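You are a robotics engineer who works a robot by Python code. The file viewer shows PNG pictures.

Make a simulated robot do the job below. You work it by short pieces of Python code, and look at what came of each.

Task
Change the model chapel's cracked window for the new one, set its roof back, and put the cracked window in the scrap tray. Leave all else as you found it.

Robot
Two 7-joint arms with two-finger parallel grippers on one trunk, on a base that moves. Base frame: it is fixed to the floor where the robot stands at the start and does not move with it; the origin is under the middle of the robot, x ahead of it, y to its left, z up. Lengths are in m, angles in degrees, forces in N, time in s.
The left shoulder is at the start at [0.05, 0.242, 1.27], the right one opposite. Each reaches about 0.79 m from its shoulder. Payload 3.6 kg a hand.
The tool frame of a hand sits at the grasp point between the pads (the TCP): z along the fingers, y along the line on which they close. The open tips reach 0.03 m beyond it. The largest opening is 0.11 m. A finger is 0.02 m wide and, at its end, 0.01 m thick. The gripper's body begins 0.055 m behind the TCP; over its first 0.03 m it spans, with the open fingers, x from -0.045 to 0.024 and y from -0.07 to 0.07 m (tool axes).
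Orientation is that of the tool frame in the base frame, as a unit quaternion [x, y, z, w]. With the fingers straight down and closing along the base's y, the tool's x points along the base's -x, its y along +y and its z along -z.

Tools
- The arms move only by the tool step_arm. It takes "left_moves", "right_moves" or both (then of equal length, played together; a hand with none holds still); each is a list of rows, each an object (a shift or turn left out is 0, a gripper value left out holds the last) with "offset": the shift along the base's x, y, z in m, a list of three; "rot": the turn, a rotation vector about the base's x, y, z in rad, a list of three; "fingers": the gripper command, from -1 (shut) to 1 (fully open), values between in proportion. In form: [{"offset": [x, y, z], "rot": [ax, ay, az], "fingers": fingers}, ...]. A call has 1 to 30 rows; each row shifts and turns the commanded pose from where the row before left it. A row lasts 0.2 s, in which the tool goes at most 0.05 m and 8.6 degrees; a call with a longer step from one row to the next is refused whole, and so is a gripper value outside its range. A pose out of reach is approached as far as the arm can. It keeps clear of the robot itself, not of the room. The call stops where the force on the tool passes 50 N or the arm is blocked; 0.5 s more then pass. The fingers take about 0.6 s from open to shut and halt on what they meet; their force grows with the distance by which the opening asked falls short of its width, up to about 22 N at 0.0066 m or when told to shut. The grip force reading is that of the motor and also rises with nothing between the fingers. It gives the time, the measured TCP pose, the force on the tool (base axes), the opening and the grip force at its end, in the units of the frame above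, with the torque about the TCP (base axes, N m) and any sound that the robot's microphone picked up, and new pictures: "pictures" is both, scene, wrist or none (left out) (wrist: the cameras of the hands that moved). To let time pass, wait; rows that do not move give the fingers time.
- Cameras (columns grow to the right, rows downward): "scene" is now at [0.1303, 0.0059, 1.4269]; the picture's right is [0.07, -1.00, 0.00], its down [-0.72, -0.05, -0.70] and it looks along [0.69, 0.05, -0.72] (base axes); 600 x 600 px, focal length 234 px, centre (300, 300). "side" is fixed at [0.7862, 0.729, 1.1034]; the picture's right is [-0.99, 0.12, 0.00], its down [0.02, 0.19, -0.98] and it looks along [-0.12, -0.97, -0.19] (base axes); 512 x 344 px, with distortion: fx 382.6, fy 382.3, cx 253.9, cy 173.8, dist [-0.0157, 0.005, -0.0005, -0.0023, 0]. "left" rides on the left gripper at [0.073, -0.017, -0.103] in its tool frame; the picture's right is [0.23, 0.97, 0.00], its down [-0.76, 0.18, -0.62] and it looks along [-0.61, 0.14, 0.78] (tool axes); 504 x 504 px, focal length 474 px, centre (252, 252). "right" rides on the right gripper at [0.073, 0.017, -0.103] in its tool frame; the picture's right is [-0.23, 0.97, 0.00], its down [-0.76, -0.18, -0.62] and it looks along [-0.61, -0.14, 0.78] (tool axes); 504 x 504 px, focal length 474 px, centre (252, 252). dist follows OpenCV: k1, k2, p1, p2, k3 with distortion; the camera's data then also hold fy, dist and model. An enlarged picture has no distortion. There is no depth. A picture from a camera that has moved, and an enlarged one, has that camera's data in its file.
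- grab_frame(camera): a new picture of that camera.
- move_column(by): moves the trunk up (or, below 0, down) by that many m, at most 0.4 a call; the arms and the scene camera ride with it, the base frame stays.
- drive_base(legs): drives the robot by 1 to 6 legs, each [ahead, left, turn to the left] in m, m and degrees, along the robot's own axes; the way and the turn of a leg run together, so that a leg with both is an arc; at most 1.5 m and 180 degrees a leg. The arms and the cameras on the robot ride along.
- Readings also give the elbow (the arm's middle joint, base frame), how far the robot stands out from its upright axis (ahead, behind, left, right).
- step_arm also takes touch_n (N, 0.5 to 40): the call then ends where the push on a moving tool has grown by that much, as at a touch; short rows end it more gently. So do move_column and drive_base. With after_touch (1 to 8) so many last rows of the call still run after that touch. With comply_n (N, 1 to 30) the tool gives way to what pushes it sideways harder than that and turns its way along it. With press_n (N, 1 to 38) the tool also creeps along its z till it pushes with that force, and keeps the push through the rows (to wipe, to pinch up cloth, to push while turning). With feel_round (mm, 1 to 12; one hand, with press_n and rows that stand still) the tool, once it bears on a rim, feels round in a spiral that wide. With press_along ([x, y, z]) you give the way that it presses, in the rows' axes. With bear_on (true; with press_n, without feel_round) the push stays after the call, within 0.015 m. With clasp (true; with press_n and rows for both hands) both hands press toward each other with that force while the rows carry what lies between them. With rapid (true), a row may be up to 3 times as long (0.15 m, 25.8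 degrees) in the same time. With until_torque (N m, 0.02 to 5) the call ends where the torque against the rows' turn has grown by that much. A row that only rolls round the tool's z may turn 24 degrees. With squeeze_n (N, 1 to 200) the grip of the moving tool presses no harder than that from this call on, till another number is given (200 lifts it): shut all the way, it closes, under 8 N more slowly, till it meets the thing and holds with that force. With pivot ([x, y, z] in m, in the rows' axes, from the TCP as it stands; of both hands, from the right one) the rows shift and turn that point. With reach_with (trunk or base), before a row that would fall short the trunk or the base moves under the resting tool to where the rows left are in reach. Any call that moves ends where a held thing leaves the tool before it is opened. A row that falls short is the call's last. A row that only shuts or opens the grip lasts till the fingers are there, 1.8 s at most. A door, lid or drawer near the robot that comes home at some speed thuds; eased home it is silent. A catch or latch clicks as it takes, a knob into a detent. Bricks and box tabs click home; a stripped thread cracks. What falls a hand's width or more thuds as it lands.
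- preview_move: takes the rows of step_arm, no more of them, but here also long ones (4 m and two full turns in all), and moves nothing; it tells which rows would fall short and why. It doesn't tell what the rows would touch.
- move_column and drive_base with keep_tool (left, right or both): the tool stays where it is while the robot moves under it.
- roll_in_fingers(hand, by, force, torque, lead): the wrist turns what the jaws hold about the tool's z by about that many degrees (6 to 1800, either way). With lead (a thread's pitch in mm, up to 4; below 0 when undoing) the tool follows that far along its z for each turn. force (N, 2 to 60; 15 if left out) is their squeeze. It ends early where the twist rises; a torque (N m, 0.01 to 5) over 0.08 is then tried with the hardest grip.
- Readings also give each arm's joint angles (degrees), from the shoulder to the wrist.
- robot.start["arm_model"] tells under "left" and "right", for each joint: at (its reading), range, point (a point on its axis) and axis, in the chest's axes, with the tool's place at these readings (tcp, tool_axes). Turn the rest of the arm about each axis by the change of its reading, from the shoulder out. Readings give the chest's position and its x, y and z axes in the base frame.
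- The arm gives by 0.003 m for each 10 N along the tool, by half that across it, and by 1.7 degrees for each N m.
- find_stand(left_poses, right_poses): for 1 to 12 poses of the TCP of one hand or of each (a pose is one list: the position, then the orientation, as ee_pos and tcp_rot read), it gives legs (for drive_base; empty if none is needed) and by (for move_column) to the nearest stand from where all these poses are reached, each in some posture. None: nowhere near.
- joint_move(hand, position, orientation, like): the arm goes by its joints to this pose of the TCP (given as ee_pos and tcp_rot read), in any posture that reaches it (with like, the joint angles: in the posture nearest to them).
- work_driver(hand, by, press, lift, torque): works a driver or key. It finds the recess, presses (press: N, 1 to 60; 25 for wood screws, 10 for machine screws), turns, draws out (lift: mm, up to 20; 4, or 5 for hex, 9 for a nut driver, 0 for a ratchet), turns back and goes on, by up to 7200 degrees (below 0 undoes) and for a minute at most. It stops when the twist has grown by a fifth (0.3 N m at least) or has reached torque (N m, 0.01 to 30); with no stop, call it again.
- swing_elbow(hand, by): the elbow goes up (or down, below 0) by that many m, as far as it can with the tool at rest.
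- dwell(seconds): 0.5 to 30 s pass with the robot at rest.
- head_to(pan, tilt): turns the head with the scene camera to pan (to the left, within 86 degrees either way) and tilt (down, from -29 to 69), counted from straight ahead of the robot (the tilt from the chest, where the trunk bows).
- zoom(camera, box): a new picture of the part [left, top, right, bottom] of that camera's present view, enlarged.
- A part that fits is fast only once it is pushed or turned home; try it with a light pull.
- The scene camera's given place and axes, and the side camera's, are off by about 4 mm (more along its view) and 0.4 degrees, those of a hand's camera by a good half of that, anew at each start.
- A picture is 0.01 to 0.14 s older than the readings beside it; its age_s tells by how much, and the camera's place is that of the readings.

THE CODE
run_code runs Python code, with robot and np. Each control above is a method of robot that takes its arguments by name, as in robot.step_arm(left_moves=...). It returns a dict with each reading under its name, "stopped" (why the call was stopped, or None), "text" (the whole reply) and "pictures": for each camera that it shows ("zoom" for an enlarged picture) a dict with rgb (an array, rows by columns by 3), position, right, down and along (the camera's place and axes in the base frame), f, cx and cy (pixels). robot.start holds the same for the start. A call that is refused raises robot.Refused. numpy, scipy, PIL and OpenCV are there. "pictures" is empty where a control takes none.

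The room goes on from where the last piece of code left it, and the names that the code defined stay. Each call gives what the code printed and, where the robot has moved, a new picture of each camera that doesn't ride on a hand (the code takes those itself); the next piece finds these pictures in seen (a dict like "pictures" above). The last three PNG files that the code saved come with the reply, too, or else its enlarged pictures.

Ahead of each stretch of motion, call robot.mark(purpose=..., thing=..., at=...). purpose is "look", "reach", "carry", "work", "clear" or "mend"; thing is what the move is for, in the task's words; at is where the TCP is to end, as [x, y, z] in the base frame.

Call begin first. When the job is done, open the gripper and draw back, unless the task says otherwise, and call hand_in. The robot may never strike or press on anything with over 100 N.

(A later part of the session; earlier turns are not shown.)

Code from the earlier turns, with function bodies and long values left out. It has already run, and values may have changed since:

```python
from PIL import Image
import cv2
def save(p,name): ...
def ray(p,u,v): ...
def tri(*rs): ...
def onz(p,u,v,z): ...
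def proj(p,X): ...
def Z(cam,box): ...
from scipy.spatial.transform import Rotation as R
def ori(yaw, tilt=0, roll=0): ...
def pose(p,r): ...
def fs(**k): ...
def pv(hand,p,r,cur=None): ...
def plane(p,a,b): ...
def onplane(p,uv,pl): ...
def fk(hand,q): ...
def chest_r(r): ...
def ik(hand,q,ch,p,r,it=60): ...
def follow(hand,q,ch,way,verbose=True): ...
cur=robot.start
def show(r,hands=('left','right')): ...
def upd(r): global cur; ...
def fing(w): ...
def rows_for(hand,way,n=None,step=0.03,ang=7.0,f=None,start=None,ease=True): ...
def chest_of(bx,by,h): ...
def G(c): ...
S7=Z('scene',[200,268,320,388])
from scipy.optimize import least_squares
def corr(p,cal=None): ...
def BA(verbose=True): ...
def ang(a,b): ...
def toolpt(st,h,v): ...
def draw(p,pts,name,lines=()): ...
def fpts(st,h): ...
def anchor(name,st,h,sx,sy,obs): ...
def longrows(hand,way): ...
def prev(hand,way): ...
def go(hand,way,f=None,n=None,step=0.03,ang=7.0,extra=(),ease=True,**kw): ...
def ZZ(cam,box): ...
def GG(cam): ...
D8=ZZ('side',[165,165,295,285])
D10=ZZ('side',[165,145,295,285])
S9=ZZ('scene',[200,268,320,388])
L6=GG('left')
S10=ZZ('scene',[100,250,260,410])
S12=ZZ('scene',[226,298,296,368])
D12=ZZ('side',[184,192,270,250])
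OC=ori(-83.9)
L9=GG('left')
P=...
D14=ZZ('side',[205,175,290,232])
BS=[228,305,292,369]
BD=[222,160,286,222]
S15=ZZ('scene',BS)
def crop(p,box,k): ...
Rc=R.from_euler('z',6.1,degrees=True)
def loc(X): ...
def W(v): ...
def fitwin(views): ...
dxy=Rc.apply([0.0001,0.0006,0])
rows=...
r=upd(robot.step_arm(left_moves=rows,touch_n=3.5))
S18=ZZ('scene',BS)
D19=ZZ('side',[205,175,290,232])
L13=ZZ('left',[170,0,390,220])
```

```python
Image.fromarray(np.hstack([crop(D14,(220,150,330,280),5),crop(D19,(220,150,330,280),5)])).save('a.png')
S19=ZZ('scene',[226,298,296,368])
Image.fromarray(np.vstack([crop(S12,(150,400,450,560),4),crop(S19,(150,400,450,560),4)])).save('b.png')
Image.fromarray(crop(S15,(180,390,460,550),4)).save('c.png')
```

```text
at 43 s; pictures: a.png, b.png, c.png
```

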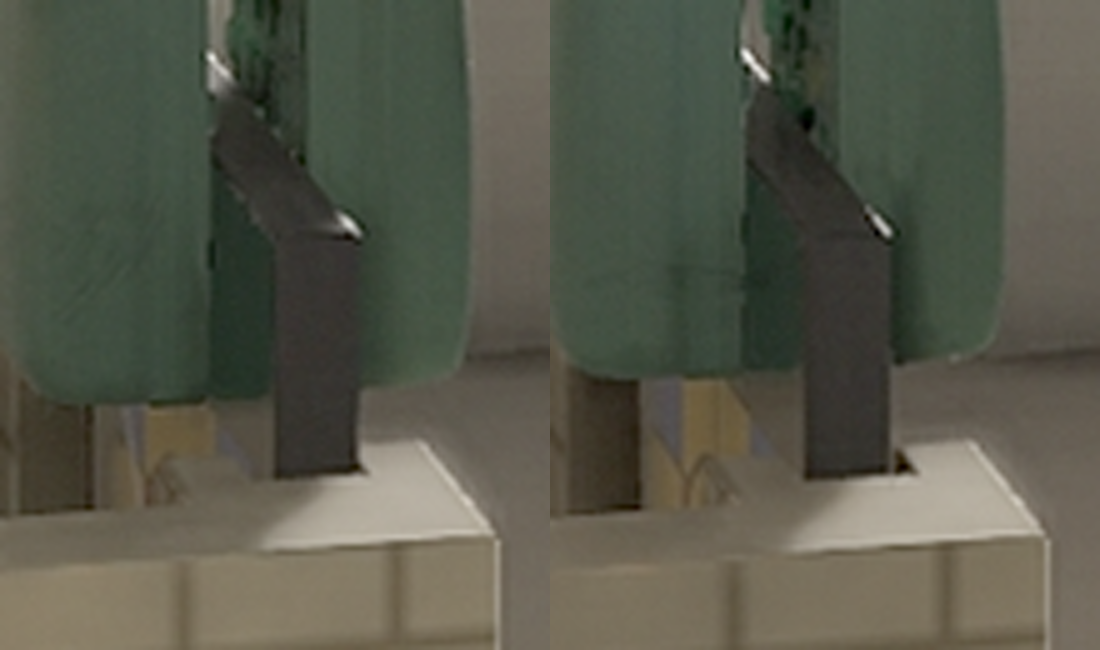

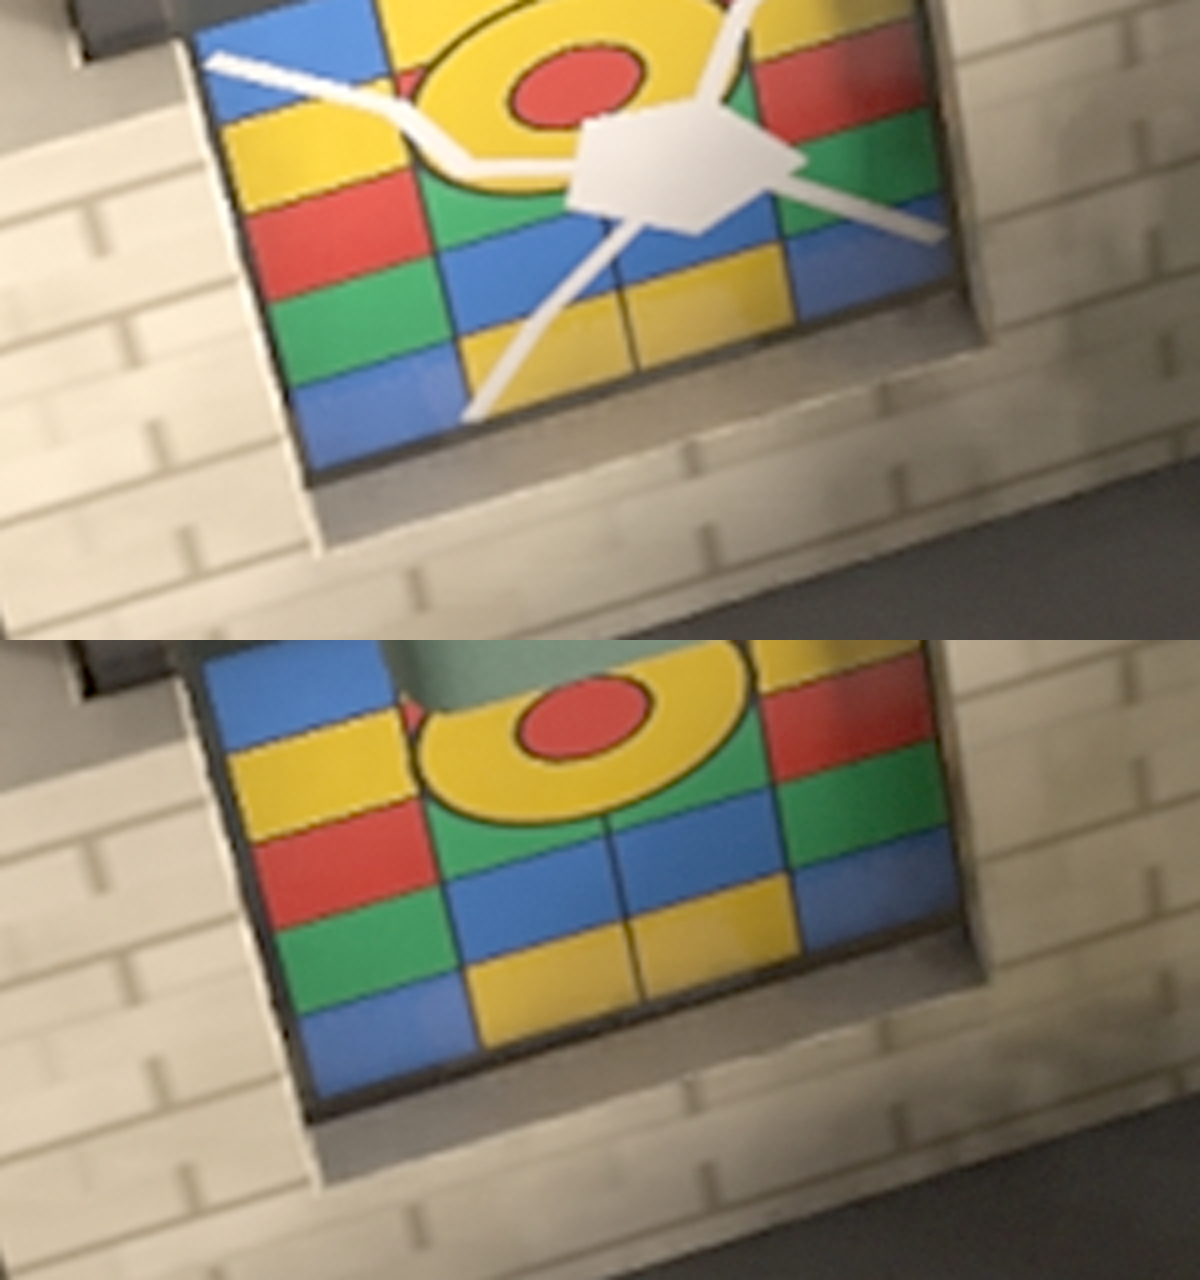

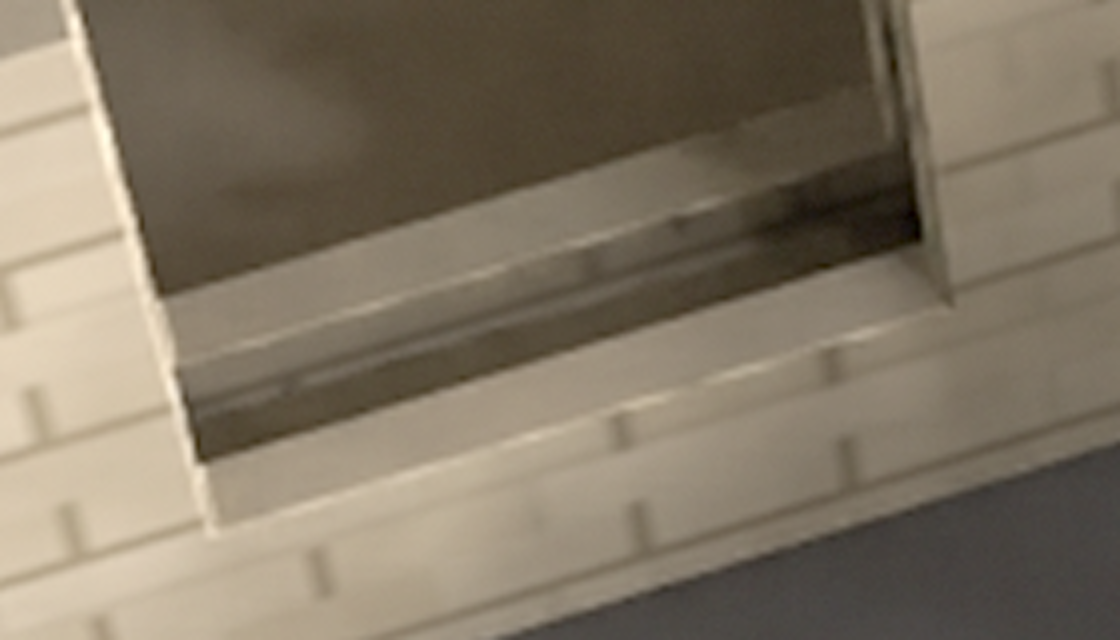

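```python
robot.mark(purpose='clear',thing="new window",at=[0.7166,0.075,0.965])
r=upd(robot.step_arm(left_moves=[{'fingers':fing(0.02)}]));show(r,('left',))
RP=np.array([0.9708,0.2623,0.911]);OP=ori(-91.8)
robot.mark(purpose='reach',thing="chapel's roof (by its steeple)",at=[float(x) for x in RP])
st=(np.array([0.7166,0.075,(0.9355+r['left_ee_pos'][2])/2]),R.from_quat(r['left_tcp_rot']))
lm=rows_for('left',[([.7166,.075,.962],OC),([.74,.09,.978],OC),([.94,.21,.975],OP),([.9700,.245,.955],OP),([.9708,.2623,.928],OP),(RP,OP)],start=st,f=fing(0.055),step=0.028)
r=upd(robot.step_arm(left_moves=lm));show(r,('left',))
L14=GG('left')
Image.fromarray(np.hstack([L9['rgb'],L14['rgb']])).save('a.png')
S20=ZZ('scene',[226,298,296,368]);D20=ZZ('side',[184,192,270,250])
Image.fromarray(np.hstack([S12['rgb'],S20['rgb']])).save('b.png')
Image.fromarray(np.hstack([D12['rgb'],D20['rgb']])).save('c.png')
```

```text
t 43.8 stopped None
left [0.7167, 0.0758, 0.9331] ypr [-84.49  -0.02   0.32] F [0.0, -0.6, 0.8] T [-0.04, 0.0, -0.02] w 0.0198 0.1 q [87.8, 31.2, -77.4, 114.2, 124.9, -123.9, 57.9] el [0.7321, 0.3604, 1.0803]
left_mean force : [-0.2, 0.09, 1.09]
right_mean force : [-0.03, -0.5, 0.17]
left joints allow a turn about the tool's z of : [250.0, -160.0]
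t 47.5 stopped None
left [0.9702, 0.262, 0.9092] ypr [-91.78   0.08  -0.08] F [-0.2, 0.4, 0.0] T [0.0, 0.02, -0.01] w 0.0551 0.1 q [79.4, 36.8, -52.7, 60.7, 107.7, -126.4, -13.5] el [0.7193, 0.3966, 1.0583]
left joints allow a turn about the tool's z of : [160.0, -190.0]
at 47 s; pictures: scene, side, a.png, b.png, c.png
```

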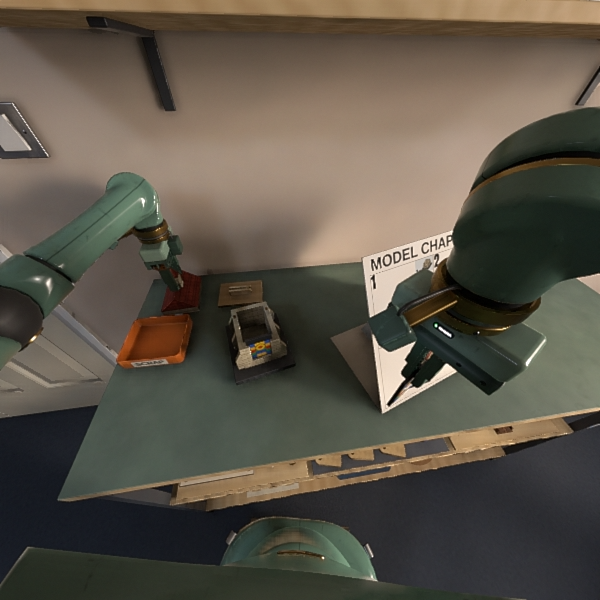

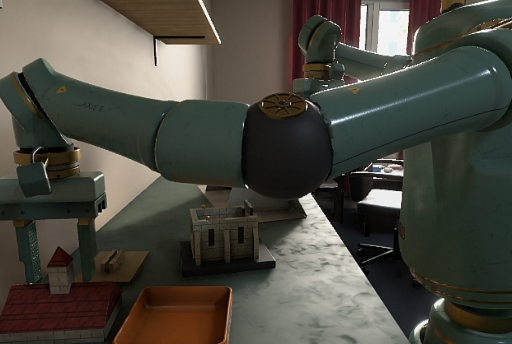

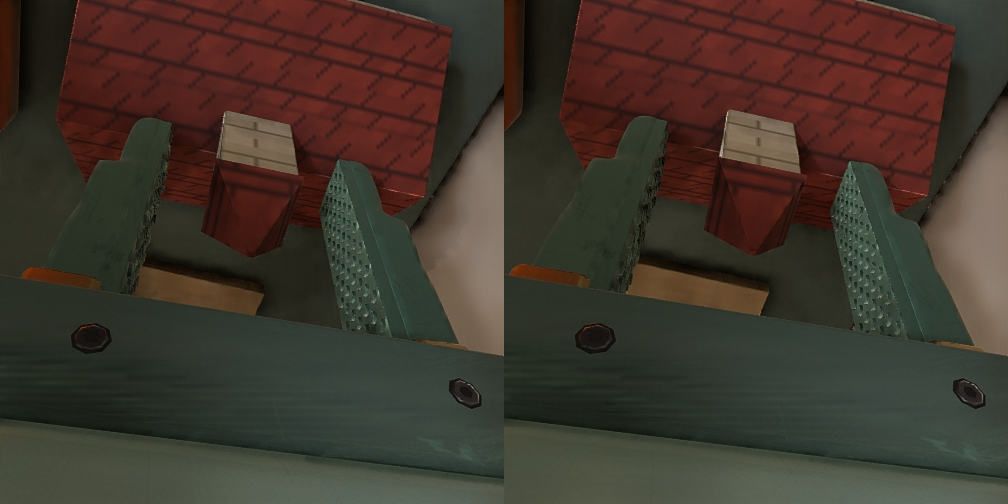

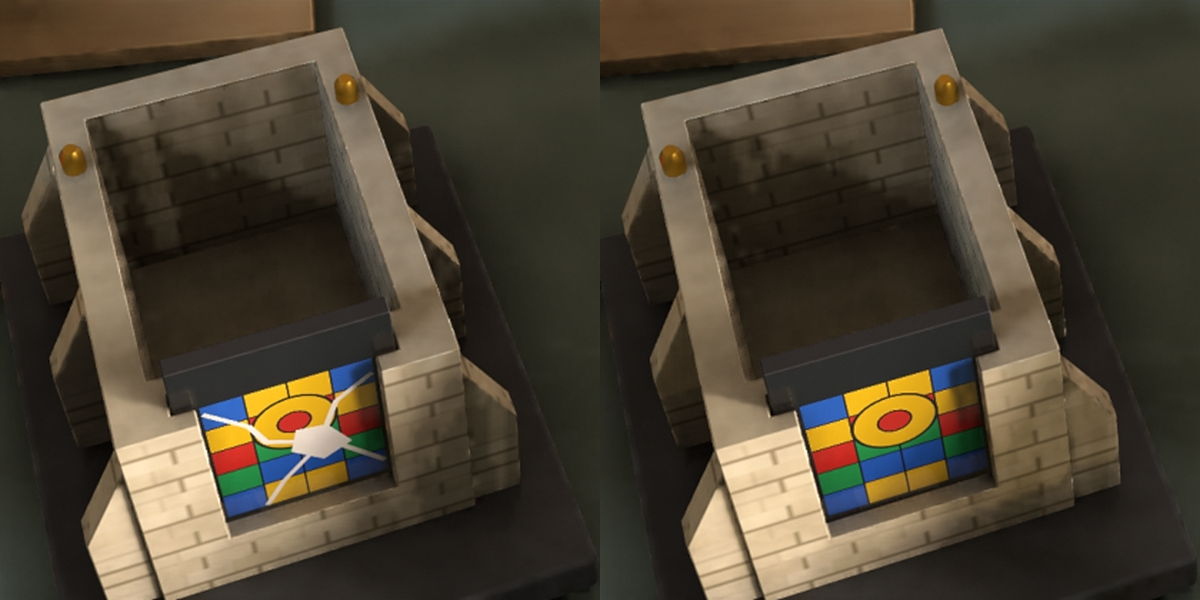

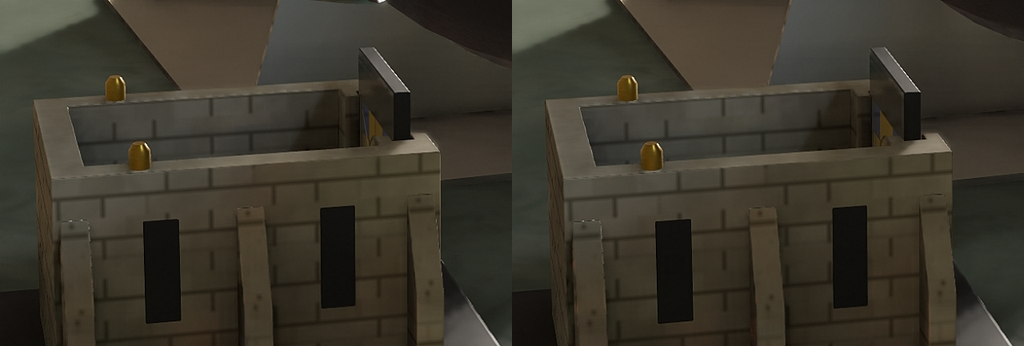

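```python
r=upd(robot.step_arm(left_moves=[{'fingers':-1}],squeeze_n=18));show(r,('left',))
if 0.028<r['left_grip_width']<0.036 and r['left_grip_force']>12:
    RH=np.array([0.7635,0.0797,1.0135])
    robot.mark(purpose='carry',thing="chapel's roof",at=[0.7635,0.0797,0.995])
    lm=rows_for('left',[(RP+[0,0,.04],OP),([.960,.259,.98],OP),([.90,.225,1.018],ori(-89)),([.785,.103,1.034],OC),([.7635,.0797,1.028],OC),(RH,OC)],start=(RP,OP),step=0.022)
    r=upd(robot.step_arm(left_moves=lm));show(r,('left',))
    D21=ZZ('side',[165,145,295,285]);S21=ZZ('scene',[200,268,320,388]);L15=GG('left')
    Image.fromarray(np.hstack([S9['rgb'],S21['rgb']])).save('a.png')
    Image.fromarray(np.hstack([D10['rgb'],D21['rgb']])).save('b.png')
    Image.fromarray(np.hstack([L6['rgb'],L15['rgb']])).save('c.png')
```

```text
t 48.6 stopped None
left [0.9715, 0.2623, 0.9109] ypr [-91.94  -0.    -0.16] F [0.4, -0.7, 1.3] T [0.02, -0.21, 0.0] w 0.0328 17.9 q [79.4, 36.8, -52.8, 60.8, 107.8, -126.5, -13.3] el [0.7164, 0.3971, 1.0598]
left_mean force : [0.12, -0.08, 0.42]
right_mean force : [-0.1, 0.1, -0.04]
left joints allow a turn about the tool's z of : [160.0, -190.0]
t 52.6 stopped None
left [0.7638, 0.0814, 1.0124] ypr [-83.76  -0.07  -0.25] F [0.2, -0.2, -3.0] T [-0.01, 0.02, -0.01] w 0.0328 17.9 q [99.6, 31.5, -76.2, 104.4, 138.5, -129.0, 53.6] el [0.7399, 0.3645, 1.1369]
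left joints allow a turn about the tool's z of : [250.0, -170.0]
at 53 s; pictures: scene, side, a.png, b.png, c.png
```

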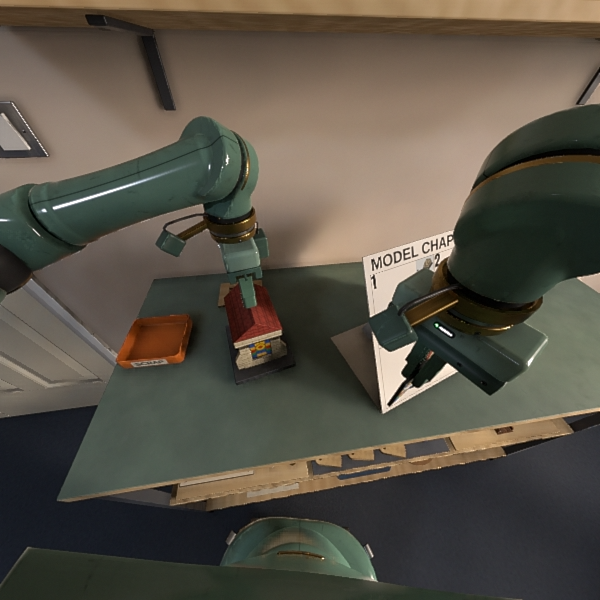

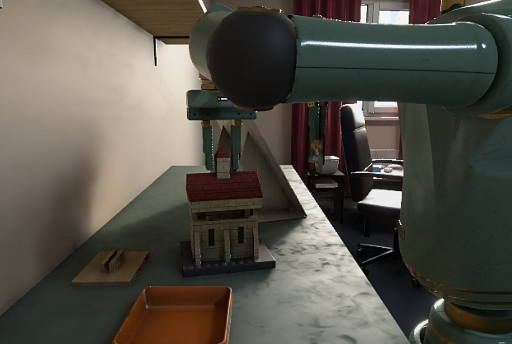

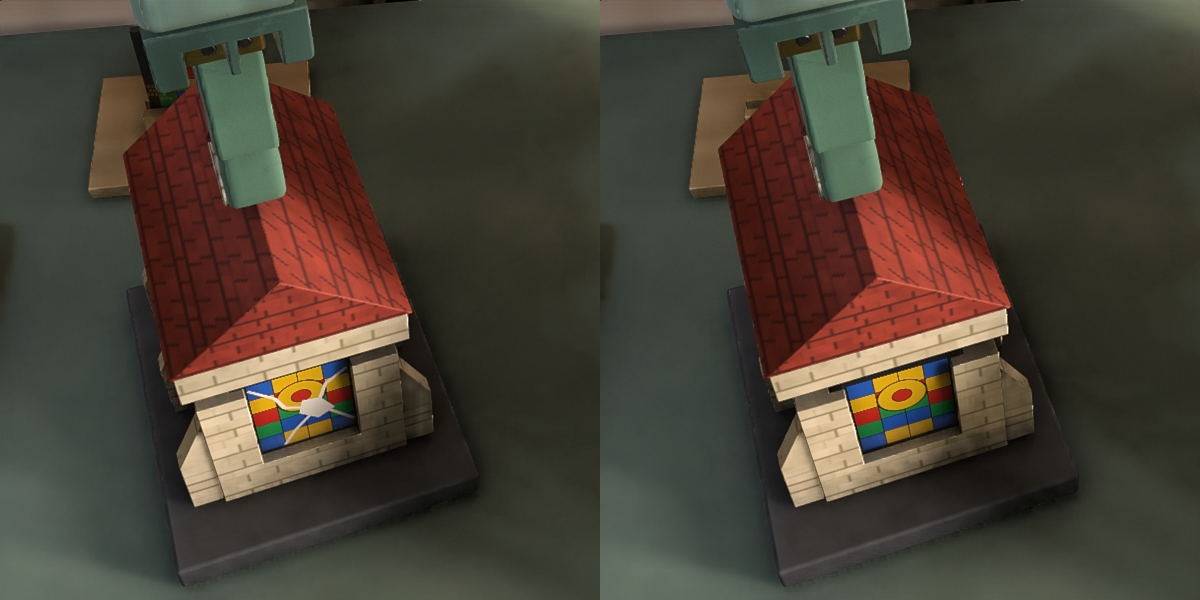

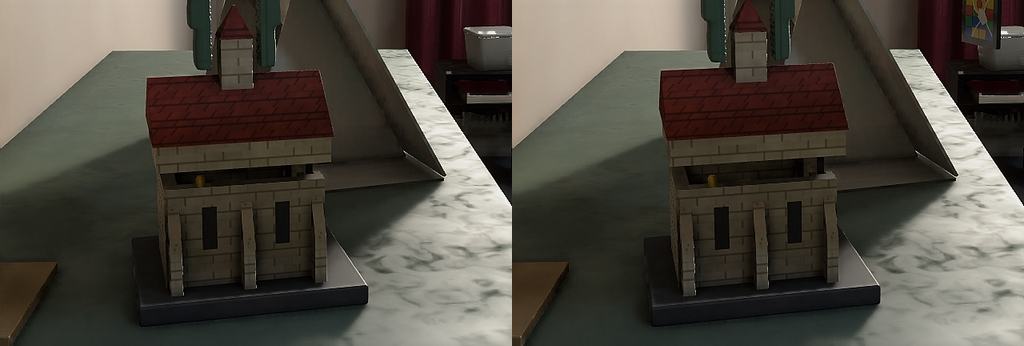

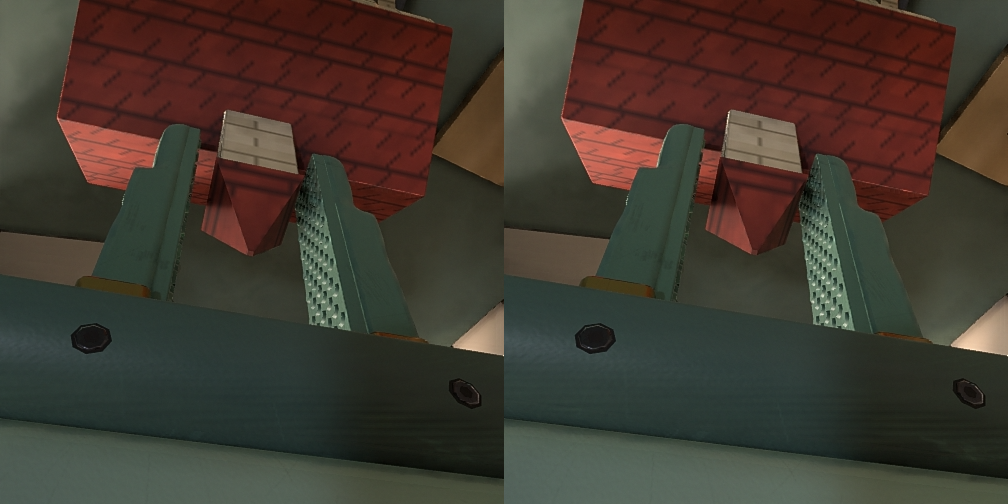

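```python
def track(pa,pb,uv,h=14,sr=30):
    ga=cv2.cvtColor(pa['rgb'],cv2.COLOR_RGB2GRAY).astype(np.float32);gb=cv2.cvtColor(pb['rgb'],cv2.COLOR_RGB2GRAY).astype(np.float32)
    u,v=int(round(uv[0])),int(round(uv[1]));T=ga[v-h:v+h+1,u-h:u+h+1]
    x0,y0=max(u-h-sr,0),max(v-h-sr,0);I=gb[y0:v+h+sr+1,x0:u+h+sr+1]
    m=cv2.matchTemplate(I,T,cv2.TM_CCOEFF_NORMED);j,i=np.unravel_index(m.argmax(),m.shape)
    sp=lambda a,b,c:0.5*(a-c)/(a-2*b+c)
    di=sp(*m[j,i-1:i+2]) if 0<i<m.shape[1]-1 else 0;dj=sp(*m[j-1:j+2,i]) if 0<j<m.shape[0]-1 else 0
    return np.array([x0+i+di+h-u,y0+j+dj+h-v]),m.max()
def roofoff(pairs,dz):
    items=[];cc=np.array([0.7637,0.0798,0.904+dz])
    for pa,pb,names,fixed in pairs:
        q=corr(pa);base=np.mean([track(pa,pb,uv,sr=6)[0] for uv in fixed],0);print('base shift',base)
        for n in names:
            X=P[n]+[0,0,dz];uv=proj(q,X);d,sc_=track(pa,pb,uv);print(' ',n,np.round(d-base,2),round(float(sc_),2))
            if sc_>0.7:items.append((q,X,uv+d-base))
    def res(x):
        Rr=R.from_rotvec(np.radians(x[3:6]))
        return np.concatenate([proj(q,cc+Rr.apply(X-cc)+x[:3]*1e-3)-uv for q,X,uv in items]+[x[3:5]*1.0])
    s_=least_squares(res,np.zeros(6),loss='soft_l1',f_scale=0.4);print(np.round(s_.x,2),'rms',np.sqrt(np.mean(s_.fun**2)));return s_.x
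x=roofoff([(S9,S21,['eaveFL','eaveFR','eaveBL','ridgeF'],[(196,504),(432,430),(226,500)]),(D10,D21,['eaveFL','eaveBL','ridgeF','ridgeB','twFL','twBL'],[(178,293),(250,287),(322,281)])],0.0115)
x0=roofoff([(S7,S9,['eaveFL','eaveFR','eaveBL','ridgeF'],[(196,504),(432,430),(226,500)])],0.0)
```

```text
base shift [0.6957 0.2753]
  eaveFL [-4.3  -4.14] 0.97
  eaveFR [-1.9  -5.35] 0.99
  eaveBL [-5.63 -5.45] 0.99
  ridgeF [-3.36 -5.41] 0.98
base shift [ 0.0919 -0.0801]
  eaveFL [ 2.56 -6.81] 0.93
  eaveBL [ 2.64 -6.91] 0.8
  ridgeF [ 1.94 -6.84] 0.88
  ridgeB [ 1.63 -7.13] 0.98
  twFL [ 1.72 -6.94] 0.93
  twBL [ 2.11 -7.04] 0.99
[-1.33  0.95  5.09 -0.01 -0.07  0.28] rms 0.17476047586137847
base shift [-0.265  -0.0117]
  eaveFL [ -6.27 -20.35] 0.97
  eaveFR [ -1.1  -20.96] 0.96
  eaveBL [ -6.42 -20.94] 0.85
  ridgeF [ -4.58 -23.43] 0.97
[ 0.17 -0.2  13.02 -0.11  0.04  0.04] rms 0.09331825836499677
at 53 s; pictures: none, as the robot has not moved
```

```python
rows=[{'offset':[0.0013,-0.00085,-0.002],'rot':[0,0,float(np.radians(-0.28))]},{'offset':[0,0,-0.005]}]
r=upd(robot.step_arm(left_moves=rows,touch_n=3));show(r,('left',))
D22=ZZ('side',[165,145,295,285]);S22=ZZ('scene',[200,268,320,388])
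x=roofoff([(S9,S22,['eaveFL','eaveFR','eaveBL','ridgeF'],[(196,504),(432,430),(226,500)]),(D10,D22,['eaveFL','eaveBL','ridgeF','ridgeB','twFL','twBL'],[(178,293),(250,287),(322,281)])],0.0115)
```

```text
t 53.5 stopped None
left [0.7635, 0.0777, 1.0049] ypr [-83.76  -0.07  -0.25] F [-0.4, 0.3, -3.3] T [0.03, 0.01, 0.03] w 0.0328 17.7 q [98.5, 31.2, -76.2, 104.0, 137.1, -128.6, 53.1] el [0.7368, 0.359, 1.1303]
left joints allow a turn about the tool's z of : [250.0, -170.0]
base shift [0.2364 0.2127]
  eaveFL [5.09 2.72] 0.98
  eaveFR [3.12 2.18] 0.97
  eaveBL [3.47 3.04] 0.99
  ridgeF [4.74 3.28] 0.96
base shift [ 0.0867 -0.0811]
  eaveFL [-0.16  3.12] 0.96
  eaveBL [-0.07  2.86] 0.9
  ridgeF [-0.46  3.49] 0.82
  ridgeB [-0.16  3.02] 0.99
  twFL [-0.71  3.19] 0.9
  twBL [-0.12  2.97] 0.99
[ 0.39 -1.09 -2.43  0.03 -0.15  0.19] rms 0.16979734423503212
at 54 s; pictures: scene, side, 173_zoom.png, 174_zoom.png
```

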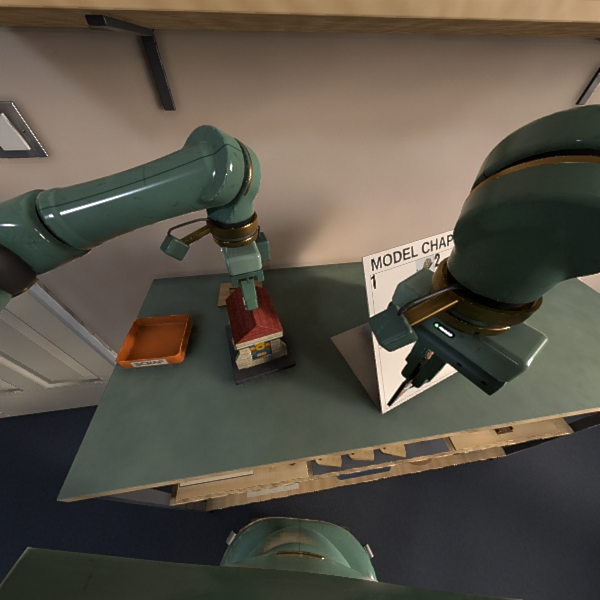

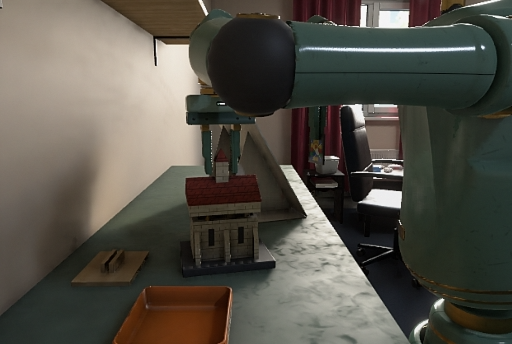

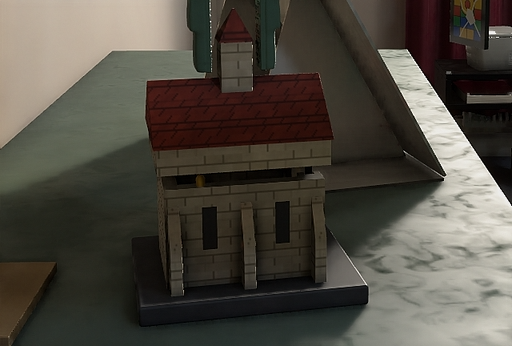

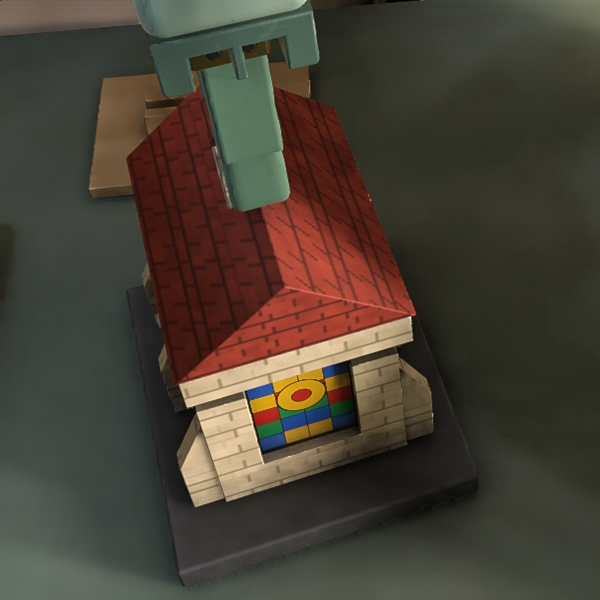

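```python
rows=[{'offset':[-0.0003,0.0008,-0.001],'rot':[0,0,float(np.radians(-0.15))]}]+[{'offset':[0,0,-0.0015]}]*9
r=upd(robot.step_arm(left_moves=rows,touch_n=5));show(r,('left',))
D23=ZZ('side',[165,165,295,285]);S23=ZZ('scene',[200,268,320,388]);D8['cam']='side'
x=roofoff([(S7,S23,['eaveFL','eaveFR','eaveBL','ridgeF'],[(196,504),(432,430),(226,500)]),(D8,D23,['eaveFL','eaveBL','ridgeF','ridgeB','twFL','twBL'],[(164,285),(250,278),(331,270)])],0.0)
Image.fromarray(np.hstack([S7['rgb'],S23['rgb']])).save('a.png')
Image.fromarray(np.hstack([D8['rgb'],D23['rgb']])).save('b.png')
```

```text
t 56.3 stopped stopped in row 10 (left hand): the force on the tool changed by as much as was asked; the commanded pose now lies on the row's line, as far along as the tool got
left [0.7645, 0.0813, 0.9948] ypr [-84.25  -0.07  -0.25] F [0.9, -0.7, -1.0] T [-0.06, -0.04, -0.04] w 0.0328 17.1 q [96.9, 31.6, -76.1, 104.6, 135.3, -127.9, 52.0] el [0.7378, 0.363, 1.1261]
left joints allow a turn about the tool's z of : [250.0, -170.0]
stopped in row 10 (left hand) : the force on the tool changed by as much as was asked; the commanded pose now lies on the row's line, as far along as the tool got
base shift [-0.0654  0.0293]
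  eaveFL [-2.67 -1.09] 0.98
  eaveFR [-2.25 -0.36] 0.96
  eaveBL [-1.65 -0.13] 0.9
  ridgeF [-2.75 -0.67] 0.97
base shift [ 0.1194 -0.0934]
  eaveFL [-0.09  0.31] 0.98
  eaveBL [-0.25  0.29] 0.98
  ridgeF [ 0.05 -0.07] 0.9
  ridgeB [-0.07  0.15] 1.0
  twFL [-0.07  0.23] 0.97
  twBL [-0.13  0.14] 1.0
[ 0.1   0.75  0.2  -0.08  0.09 -0.08] rms 0.2211727640672696
at 56 s; pictures: scene, side, a.png, b.png
```

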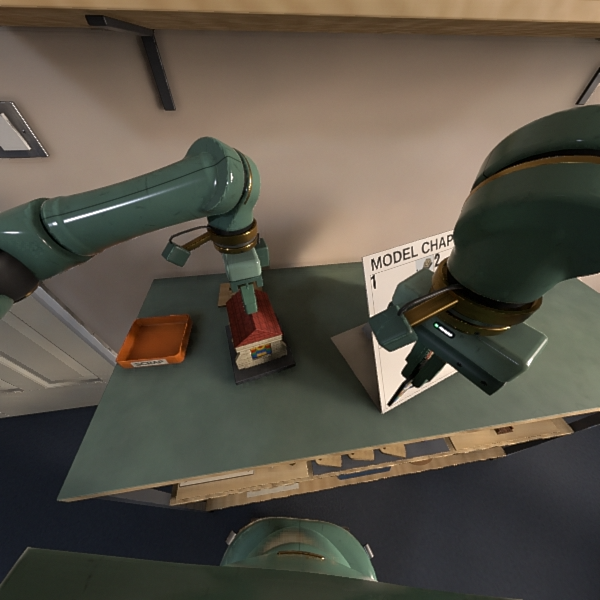

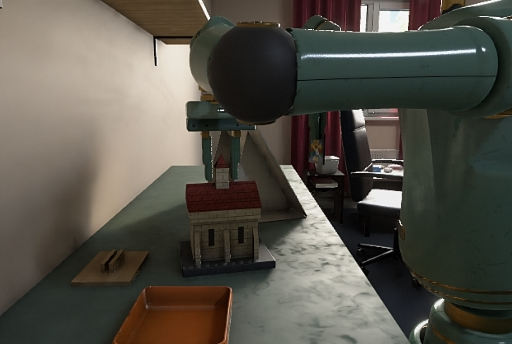

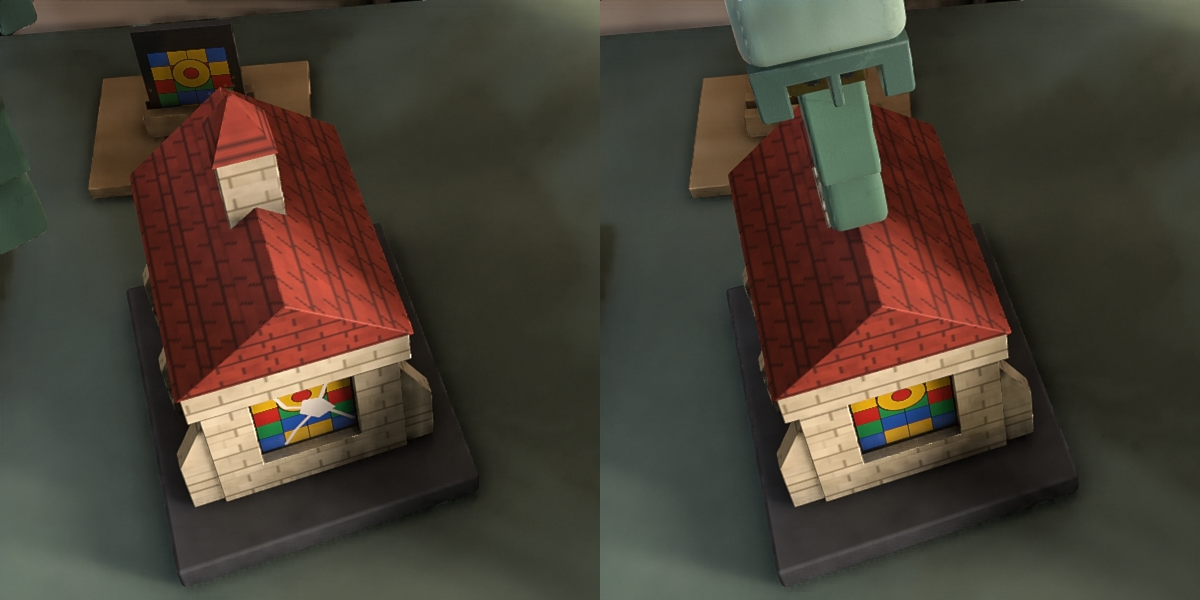

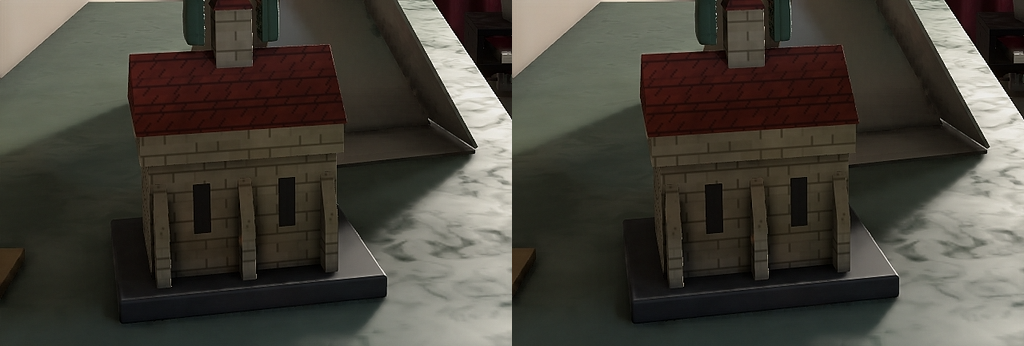

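```python
robot.mark(purpose='clear',thing="chapel's roof",at=[0.735,0.20,1.04])
lm=[{'fingers':fing(0.06)}]+rows_for('left',[([.7625,.095,1.025],OC),([.755,.135,1.04],ori(-80)),([.735,.20,1.04],ori(-70))],step=0.028)
r=upd(robot.step_arm(left_moves=lm));show(r,('left',))
D24=ZZ('side',[165,165,295,285]);S24=ZZ('scene',[200,268,320,388])
x=roofoff([(S7,S24,['eaveFL','eaveFR','eaveBL','ridgeF'],[(196,504),(432,430),(226,500)]),(D8,D24,['eaveFL','eaveBL','ridgeF','ridgeB','twFL','twBL'],[(164,285),(250,278),(331,270)])],0.0)
q=corr(S10)
rim=[onz(q,u/2,v/2,0.85) for u,v in[(265,515),(672,478),(592,797),(108,845)]];print(np.round(rim,3),np.mean(rim,0))
D25=ZZ('side',[100,255,250,344]);draw(D25,[],'a.png',[(rim[i],rim[(i+1)%4]) for i in range(4)])
save(S24,'b.png')
TC=np.mean(rim,0);Rt=R.from_euler('z',-5.5,degrees=True)
OT=ori(-95.5,0,-55);print(OT.as_matrix())
edge=np.r_[TC[:2],0.826]+Rt.apply([0.038,0,0]);TP=edge-OT.apply([0,0,0.086]);print(edge,TP)
for stand in [(0.28,0.26,0),(0.285,0.33,-3),(0.29,0.38,-5)]:
    print(stand);follow('right',cur['right_joint angles'],chest_of(*stand),[('over',TP+[0,0,.07],OT),('tray',TP,OT)])
```

```text
t 58.6 stopped None
left [0.735, 0.1995, 1.0392] ypr [-70.21  -0.19   0.13] F [0.6, 0.0, -0.4] T [0.01, 0.01, -0.02] w 0.0598 0.2 q [106.4, 54.4, -77.8, 122.6, 147.0, -127.6, 63.2] el [0.6948, 0.4804, 1.1643]
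left joints allow a turn about the tool's z of : [260.0, -150.0]
base shift [0.078  0.0027]
  eaveFL [-2.51 -0.79] 0.98
  eaveFR [-2.27 -0.01] 0.98
  eaveBL [-0.97 -1.55] 0.89
  ridgeF [-2.76 -0.46] 0.97
base shift [-0.0485 -0.023 ]
  eaveFL [0.1  0.35] 0.96
  eaveBL [-0.11  0.15] 0.91
  ridgeF [ 0.1  -0.02] 0.88
  ridgeB [0.13 0.14] 1.0
  twFL [0.08 0.22] 0.97
  twBL [-0.1   0.26] 0.98
[ 0.08  0.6   0.2  -0.09  0.05 -0.22] rms 0.33326899151866435
[[0.89  0.36  0.85 ]
 [0.876 0.234 0.85 ]
 [0.756 0.247 0.85 ]
 [0.772 0.375 0.85 ]] [0.8233 0.304  0.85  ]
[[ 0.0958  0.5709  0.8154]
 [ 0.9954 -0.055  -0.0785]
 [ 0.      0.8192 -0.5736]]
[0.8611 0.3003 0.826 ] [0.791  0.3071 0.8753]
(0.28, 0.26, 0)
  right over [ 116   -6 -119  104 -164  103    5] err 0.000 elbow [0.67 0.08 1.21]
  right tray [ 112  -13 -130   99 -164   96   17] err 0.000 elbow [0.67 0.11 1.18]
(0.285, 0.33, -3)
  right over [ 121   -1 -125  114 -164   97   13] err 0.000 elbow [0.66 0.1  1.23]
  right tray [ 119  -10 -137  109 -164   89   28] err 0.000 elbow [0.66 0.14 1.21]
(0.29, 0.38, -5)
  right over [ 127    2 -131  120 -164   90   20] err 0.000 elbow [0.65 0.12 1.26]
  right tray [ 125  -13 -146  115 -164   81   41] err 0.000 elbow [0.65 0.19 1.24]
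at 59 s; pictures: scene, side, a.png, b.png
```

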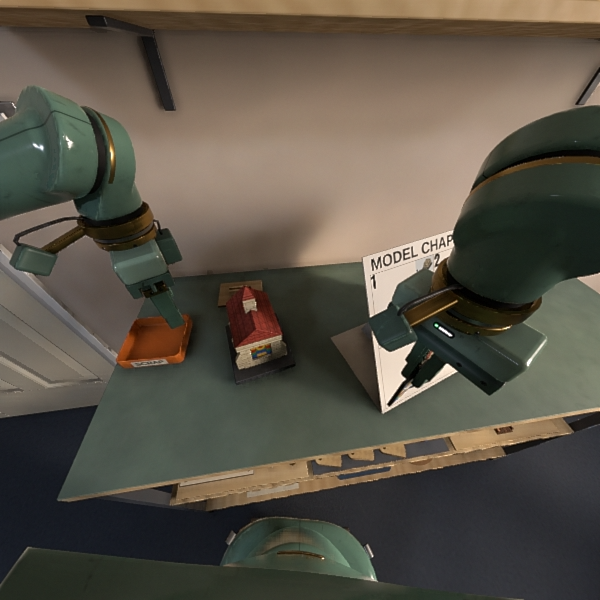

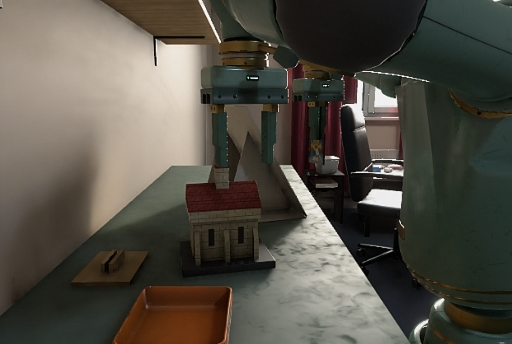

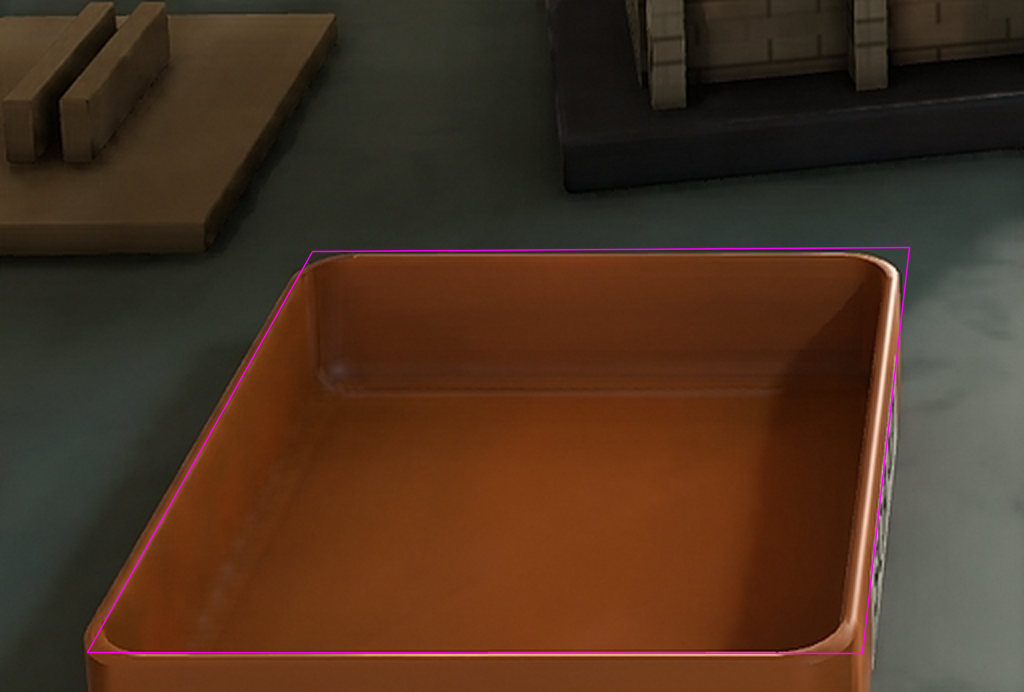

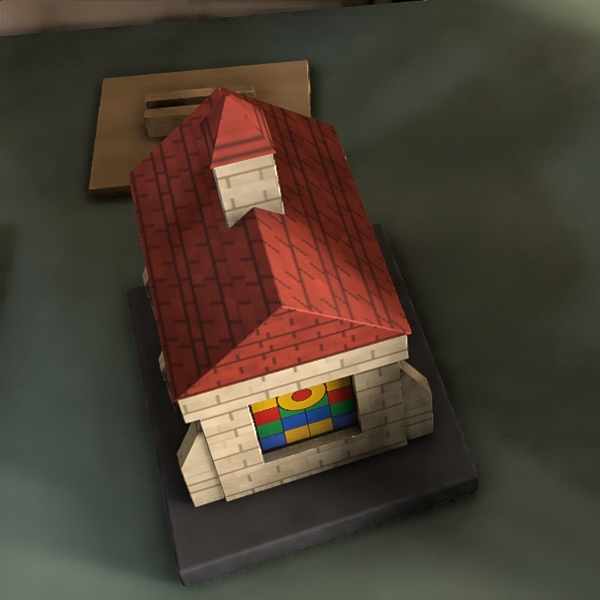

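```python
TC=np.array([0.8245,0.305,0.85])
def traypose(al,tilt,d):
    O=ori(al-90,0,-tilt);edge=np.r_[TC[:2],0.826]+R.from_euler('z',al,degrees=True).apply([d,0,0]);return edge-O.apply([0,0,0.086]),O
for stand in [(0.25,0.22,5),(0.25,0.30,0),(0.22,0.34,0),(0.27,0.16,12)]:
  for al in (-5,15,35):
    TP,OT=traypose(al,52,0.03)
    print(stand,al,end='');follow('right',cur['right_joint angles'],chest_of(*stand),[('tray',TP,OT)])
TP,OT=traypose(20,52,0.03)
fs(right_poses=[pose(TP,OT),pose(TP+[0,0,.07],OT)])
```

```text
(0.25, 0.22, 5) -5  right tray [ 107   -8 -123   92 -164   97    7] err 0.000 elbow [0.66 0.08 1.15]
(0.25, 0.22, 5) 15  right tray [ 118   -5 -136  103 -164   71   22] err 0.000 elbow [0.65 0.06 1.21]
(0.25, 0.22, 5) 35  right tray [ 114   10 -133  108 -164   55   11] err 0.071 elbow [ 0.67 -0.02  1.19]
(0.25, 0.3, 0) -5  right tray [ 112   -3 -129  102 -164   90   14] err 0.000 elbow [0.65 0.1  1.18]
(0.25, 0.3, 0) 15  right tray [ 127   -9 -147  110 -164   60   41] err 0.028 elbow [0.62 0.12 1.25]
(0.25, 0.3, 0) 35  right tray [  94   29 -110  111 -164   56  -24] err 0.060 elbow [ 0.62 -0.07  1.1 ]
(0.22, 0.34, 0) -5  right tray [ 113    2 -132  102 -164   83   15] err 0.000 elbow [0.62 0.11 1.19]
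(0.22, 0.34, 0) 15  right tray [ 124    1 -147  109 -164   57   35] err 0.052 elbow [0.6  0.11 1.24]
(0.22, 0.34, 0) 35  right tray [  82   37  -93  107 -164   52  -45] err 0.012 elbow [ 0.56 -0.06  1.05]
(0.27, 0.16, 12) -5  right tray [ 105  -10 -122   90 -164  104    6] err 0.000 elbow [0.69 0.08 1.15]
(0.27, 0.16, 12) 15  right tray [ 114   -5 -131  103 -164   82   17] err 0.000 elbow [0.69 0.05 1.19]
(0.27, 0.16, 12) 35  right tray [ 126   -7 -147  110 -164   56   39] err 0.063 elbow [0.68 0.05 1.25]
legs: [[-0.075, 0.15, 0.0]]
by: 0.0
at 59 s; pictures: scene, side
```

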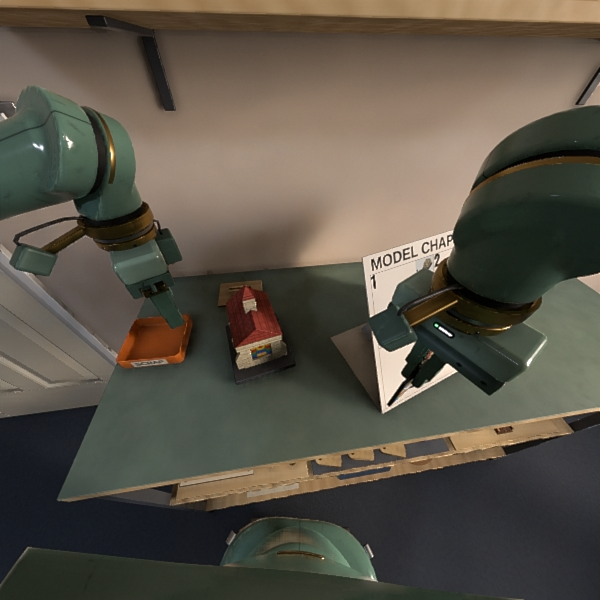

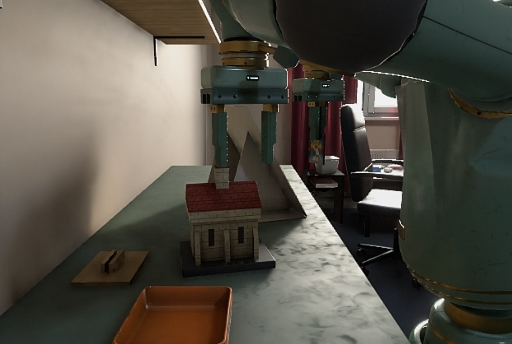

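```python
for stand in [(0.25,0.22,5),(0.20,0.22,5),(0.18,0.26,0),(0.24,0.20,-2),(0.23,0.14,10),(0.25,0.27,-8)]:
  for al,tl in ((-5,50),(-5,42),(-25,50)):
    TP,OT=traypose(al,tl,0.035)
    print(stand,al,tl,end='');follow('right',cur['right_joint angles'],chest_of(*stand),[('tray',TP,OT)])
```

```text
(0.25, 0.22, 5) -5 50  right tray [ 105   -6 -120   91 -164   97    3] err 0.000 elbow [0.66 0.07 1.15]
(0.25, 0.22, 5) -5 42  right tray [ 101   -1 -110   88 -161   97  -10] err 0.000 elbow [0.67 0.05 1.13]
(0.25, 0.22, 5) -25 50  right tray [ 101  -15 -118   73 -161  111    1] err 0.000 elbow [0.64 0.12 1.13]
(0.2, 0.22, 5) -5 50  right tray [ 101   -4 -116   81 -164   91   -4] err 0.000 elbow [0.61 0.06 1.13]
(0.2, 0.22, 5) -5 42  right tray [  98   -1 -107   77 -159   91  -16] err 0.000 elbow [0.61 0.05 1.12]
(0.2, 0.22, 5) -25 50  right tray [  98  -16 -116   61 -160  104   -6] err 0.000 elbow [0.59 0.12 1.11]
(0.18, 0.26, 0) -5 50  right tray [  99   -4 -115   77 -164   85   -8] err 0.000 elbow [0.58 0.07 1.12]
(0.18, 0.26, 0) -5 42  right tray [  97   -2 -106   73 -158   85  -21] err 0.000 elbow [0.58 0.06 1.11]
(0.18, 0.26, 0) -25 50  right tray [  96  -16 -114   58 -161   99   -9] err 0.000 elbow [0.56 0.13 1.1 ]
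(0.24, 0.2, -2) -5 50  right tray [  99  -16 -115   76 -164   92   -6] err 0.000 elbow [0.61 0.06 1.12]
(0.24, 0.2, -2) -5 42  right tray [  98  -14 -109   72 -157   91  -15] err 0.000 elbow [0.62 0.05 1.12]
(0.24, 0.2, -2) -25 50  right tray [  94  -23 -113   54 -164  107  -10] err 0.058 elbow [0.6  0.09 1.1 ]
(0.23, 0.14, 10) -5 50  right tray [  99  -11 -115   74 -164   98   -5] err 0.000 elbow [0.64 0.05 1.12]
(0.23, 0.14, 10) -5 42  right tray [  99   -9 -109   71 -157   95  -13] err 0.000 elbow [0.64 0.04 1.12]
(0.23, 0.14, 10) -25 50  right tray [  94  -23 -114   49 -163  109   -9] err 0.012 elbow [0.6  0.11 1.1 ]
(0.25, 0.27, -8) -5 50  right tray [ 103  -12 -118   86 -164   89   -2] err 0.000 elbow [0.61 0.07 1.14]
(0.25, 0.27, -8) -5 42  right tray [  99   -9 -108   82 -160   90  -16] err 0.000 elbow [0.61 0.05 1.12]
(0.25, 0.27, -8) -25 50  right tray [  99  -23 -117   69 -161  104   -3] err 0.000 elbow [0.6  0.12 1.12]
at 59 s; pictures: none, as the robot has not moved
```

```python
TP,OT=traypose(-5.5,50,0.036)
robot.mark(purpose='carry',thing="cracked window",at=[float(x) for x in TP])
r=upd(robot.drive_base(legs=[[-0.052,0.117,20.4]]));show(r);print(r['robot x, y, heading'])
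print(TP)
way=[([.64,.23,1.02],ori(-72,0,-20)),(TP+[-.02,0,.065],OT),(TP+[0,0,.012],OT)]
rm=rows_for('right',way,step=0.028,ang=6.5);print(len(rm))
print(robot.preview_move(right_moves=rm+[{'offset':[0,0,-0.016]}])['text'])
follow('right',cur['right_joint angles'],chest_r(cur),[('w',)+w for w in way])
S25=GG('scene');draw(S25,[P['tip']],'a.png',[(rim[i],rim[(i+1)%4]) for i in range(4)])
```

```text
t 60.6 stopped None
left [0.6386, 0.4778, 1.0399] ypr [-49.8   -0.01   0.26] F [0.0, -0.9, 0.4] T [0.03, 0.0, -0.01] w 0.0598 0.1 q [106.6, 54.2, -78.0, 122.6, 147.2, -127.7, 63.3] el [0.5059, 0.7275, 1.165]
right [0.5653, 0.1194, 1.0412] ypr [-47.54  -0.2   -0.16] F [0.6, 0.1, 0.7] T [0.03, 0.01, -0.02] w 0.0041 13.0 q [122.3, 39.6, -90.0, 135.8, -102.7, 106.7, -68.4] el [0.5786, -0.168, 1.2297]
[0.2338, 0.2351, 2.4]
[0.7948 0.3079 0.8813]
15
every row is in reach
  right w [ 118   21  -93  125 -126  100  -32] err 0.000 elbow [ 0.62 -0.07  1.22]
  right w [ 111   -3 -112   96 -162  102   -5] err 0.000 elbow [0.64 0.05 1.18]
  right w [ 105   -5 -117   88 -164   95   -2] err 0.000 elbow [0.64 0.06 1.14]
at 61 s; pictures: scene, side, a.png
```

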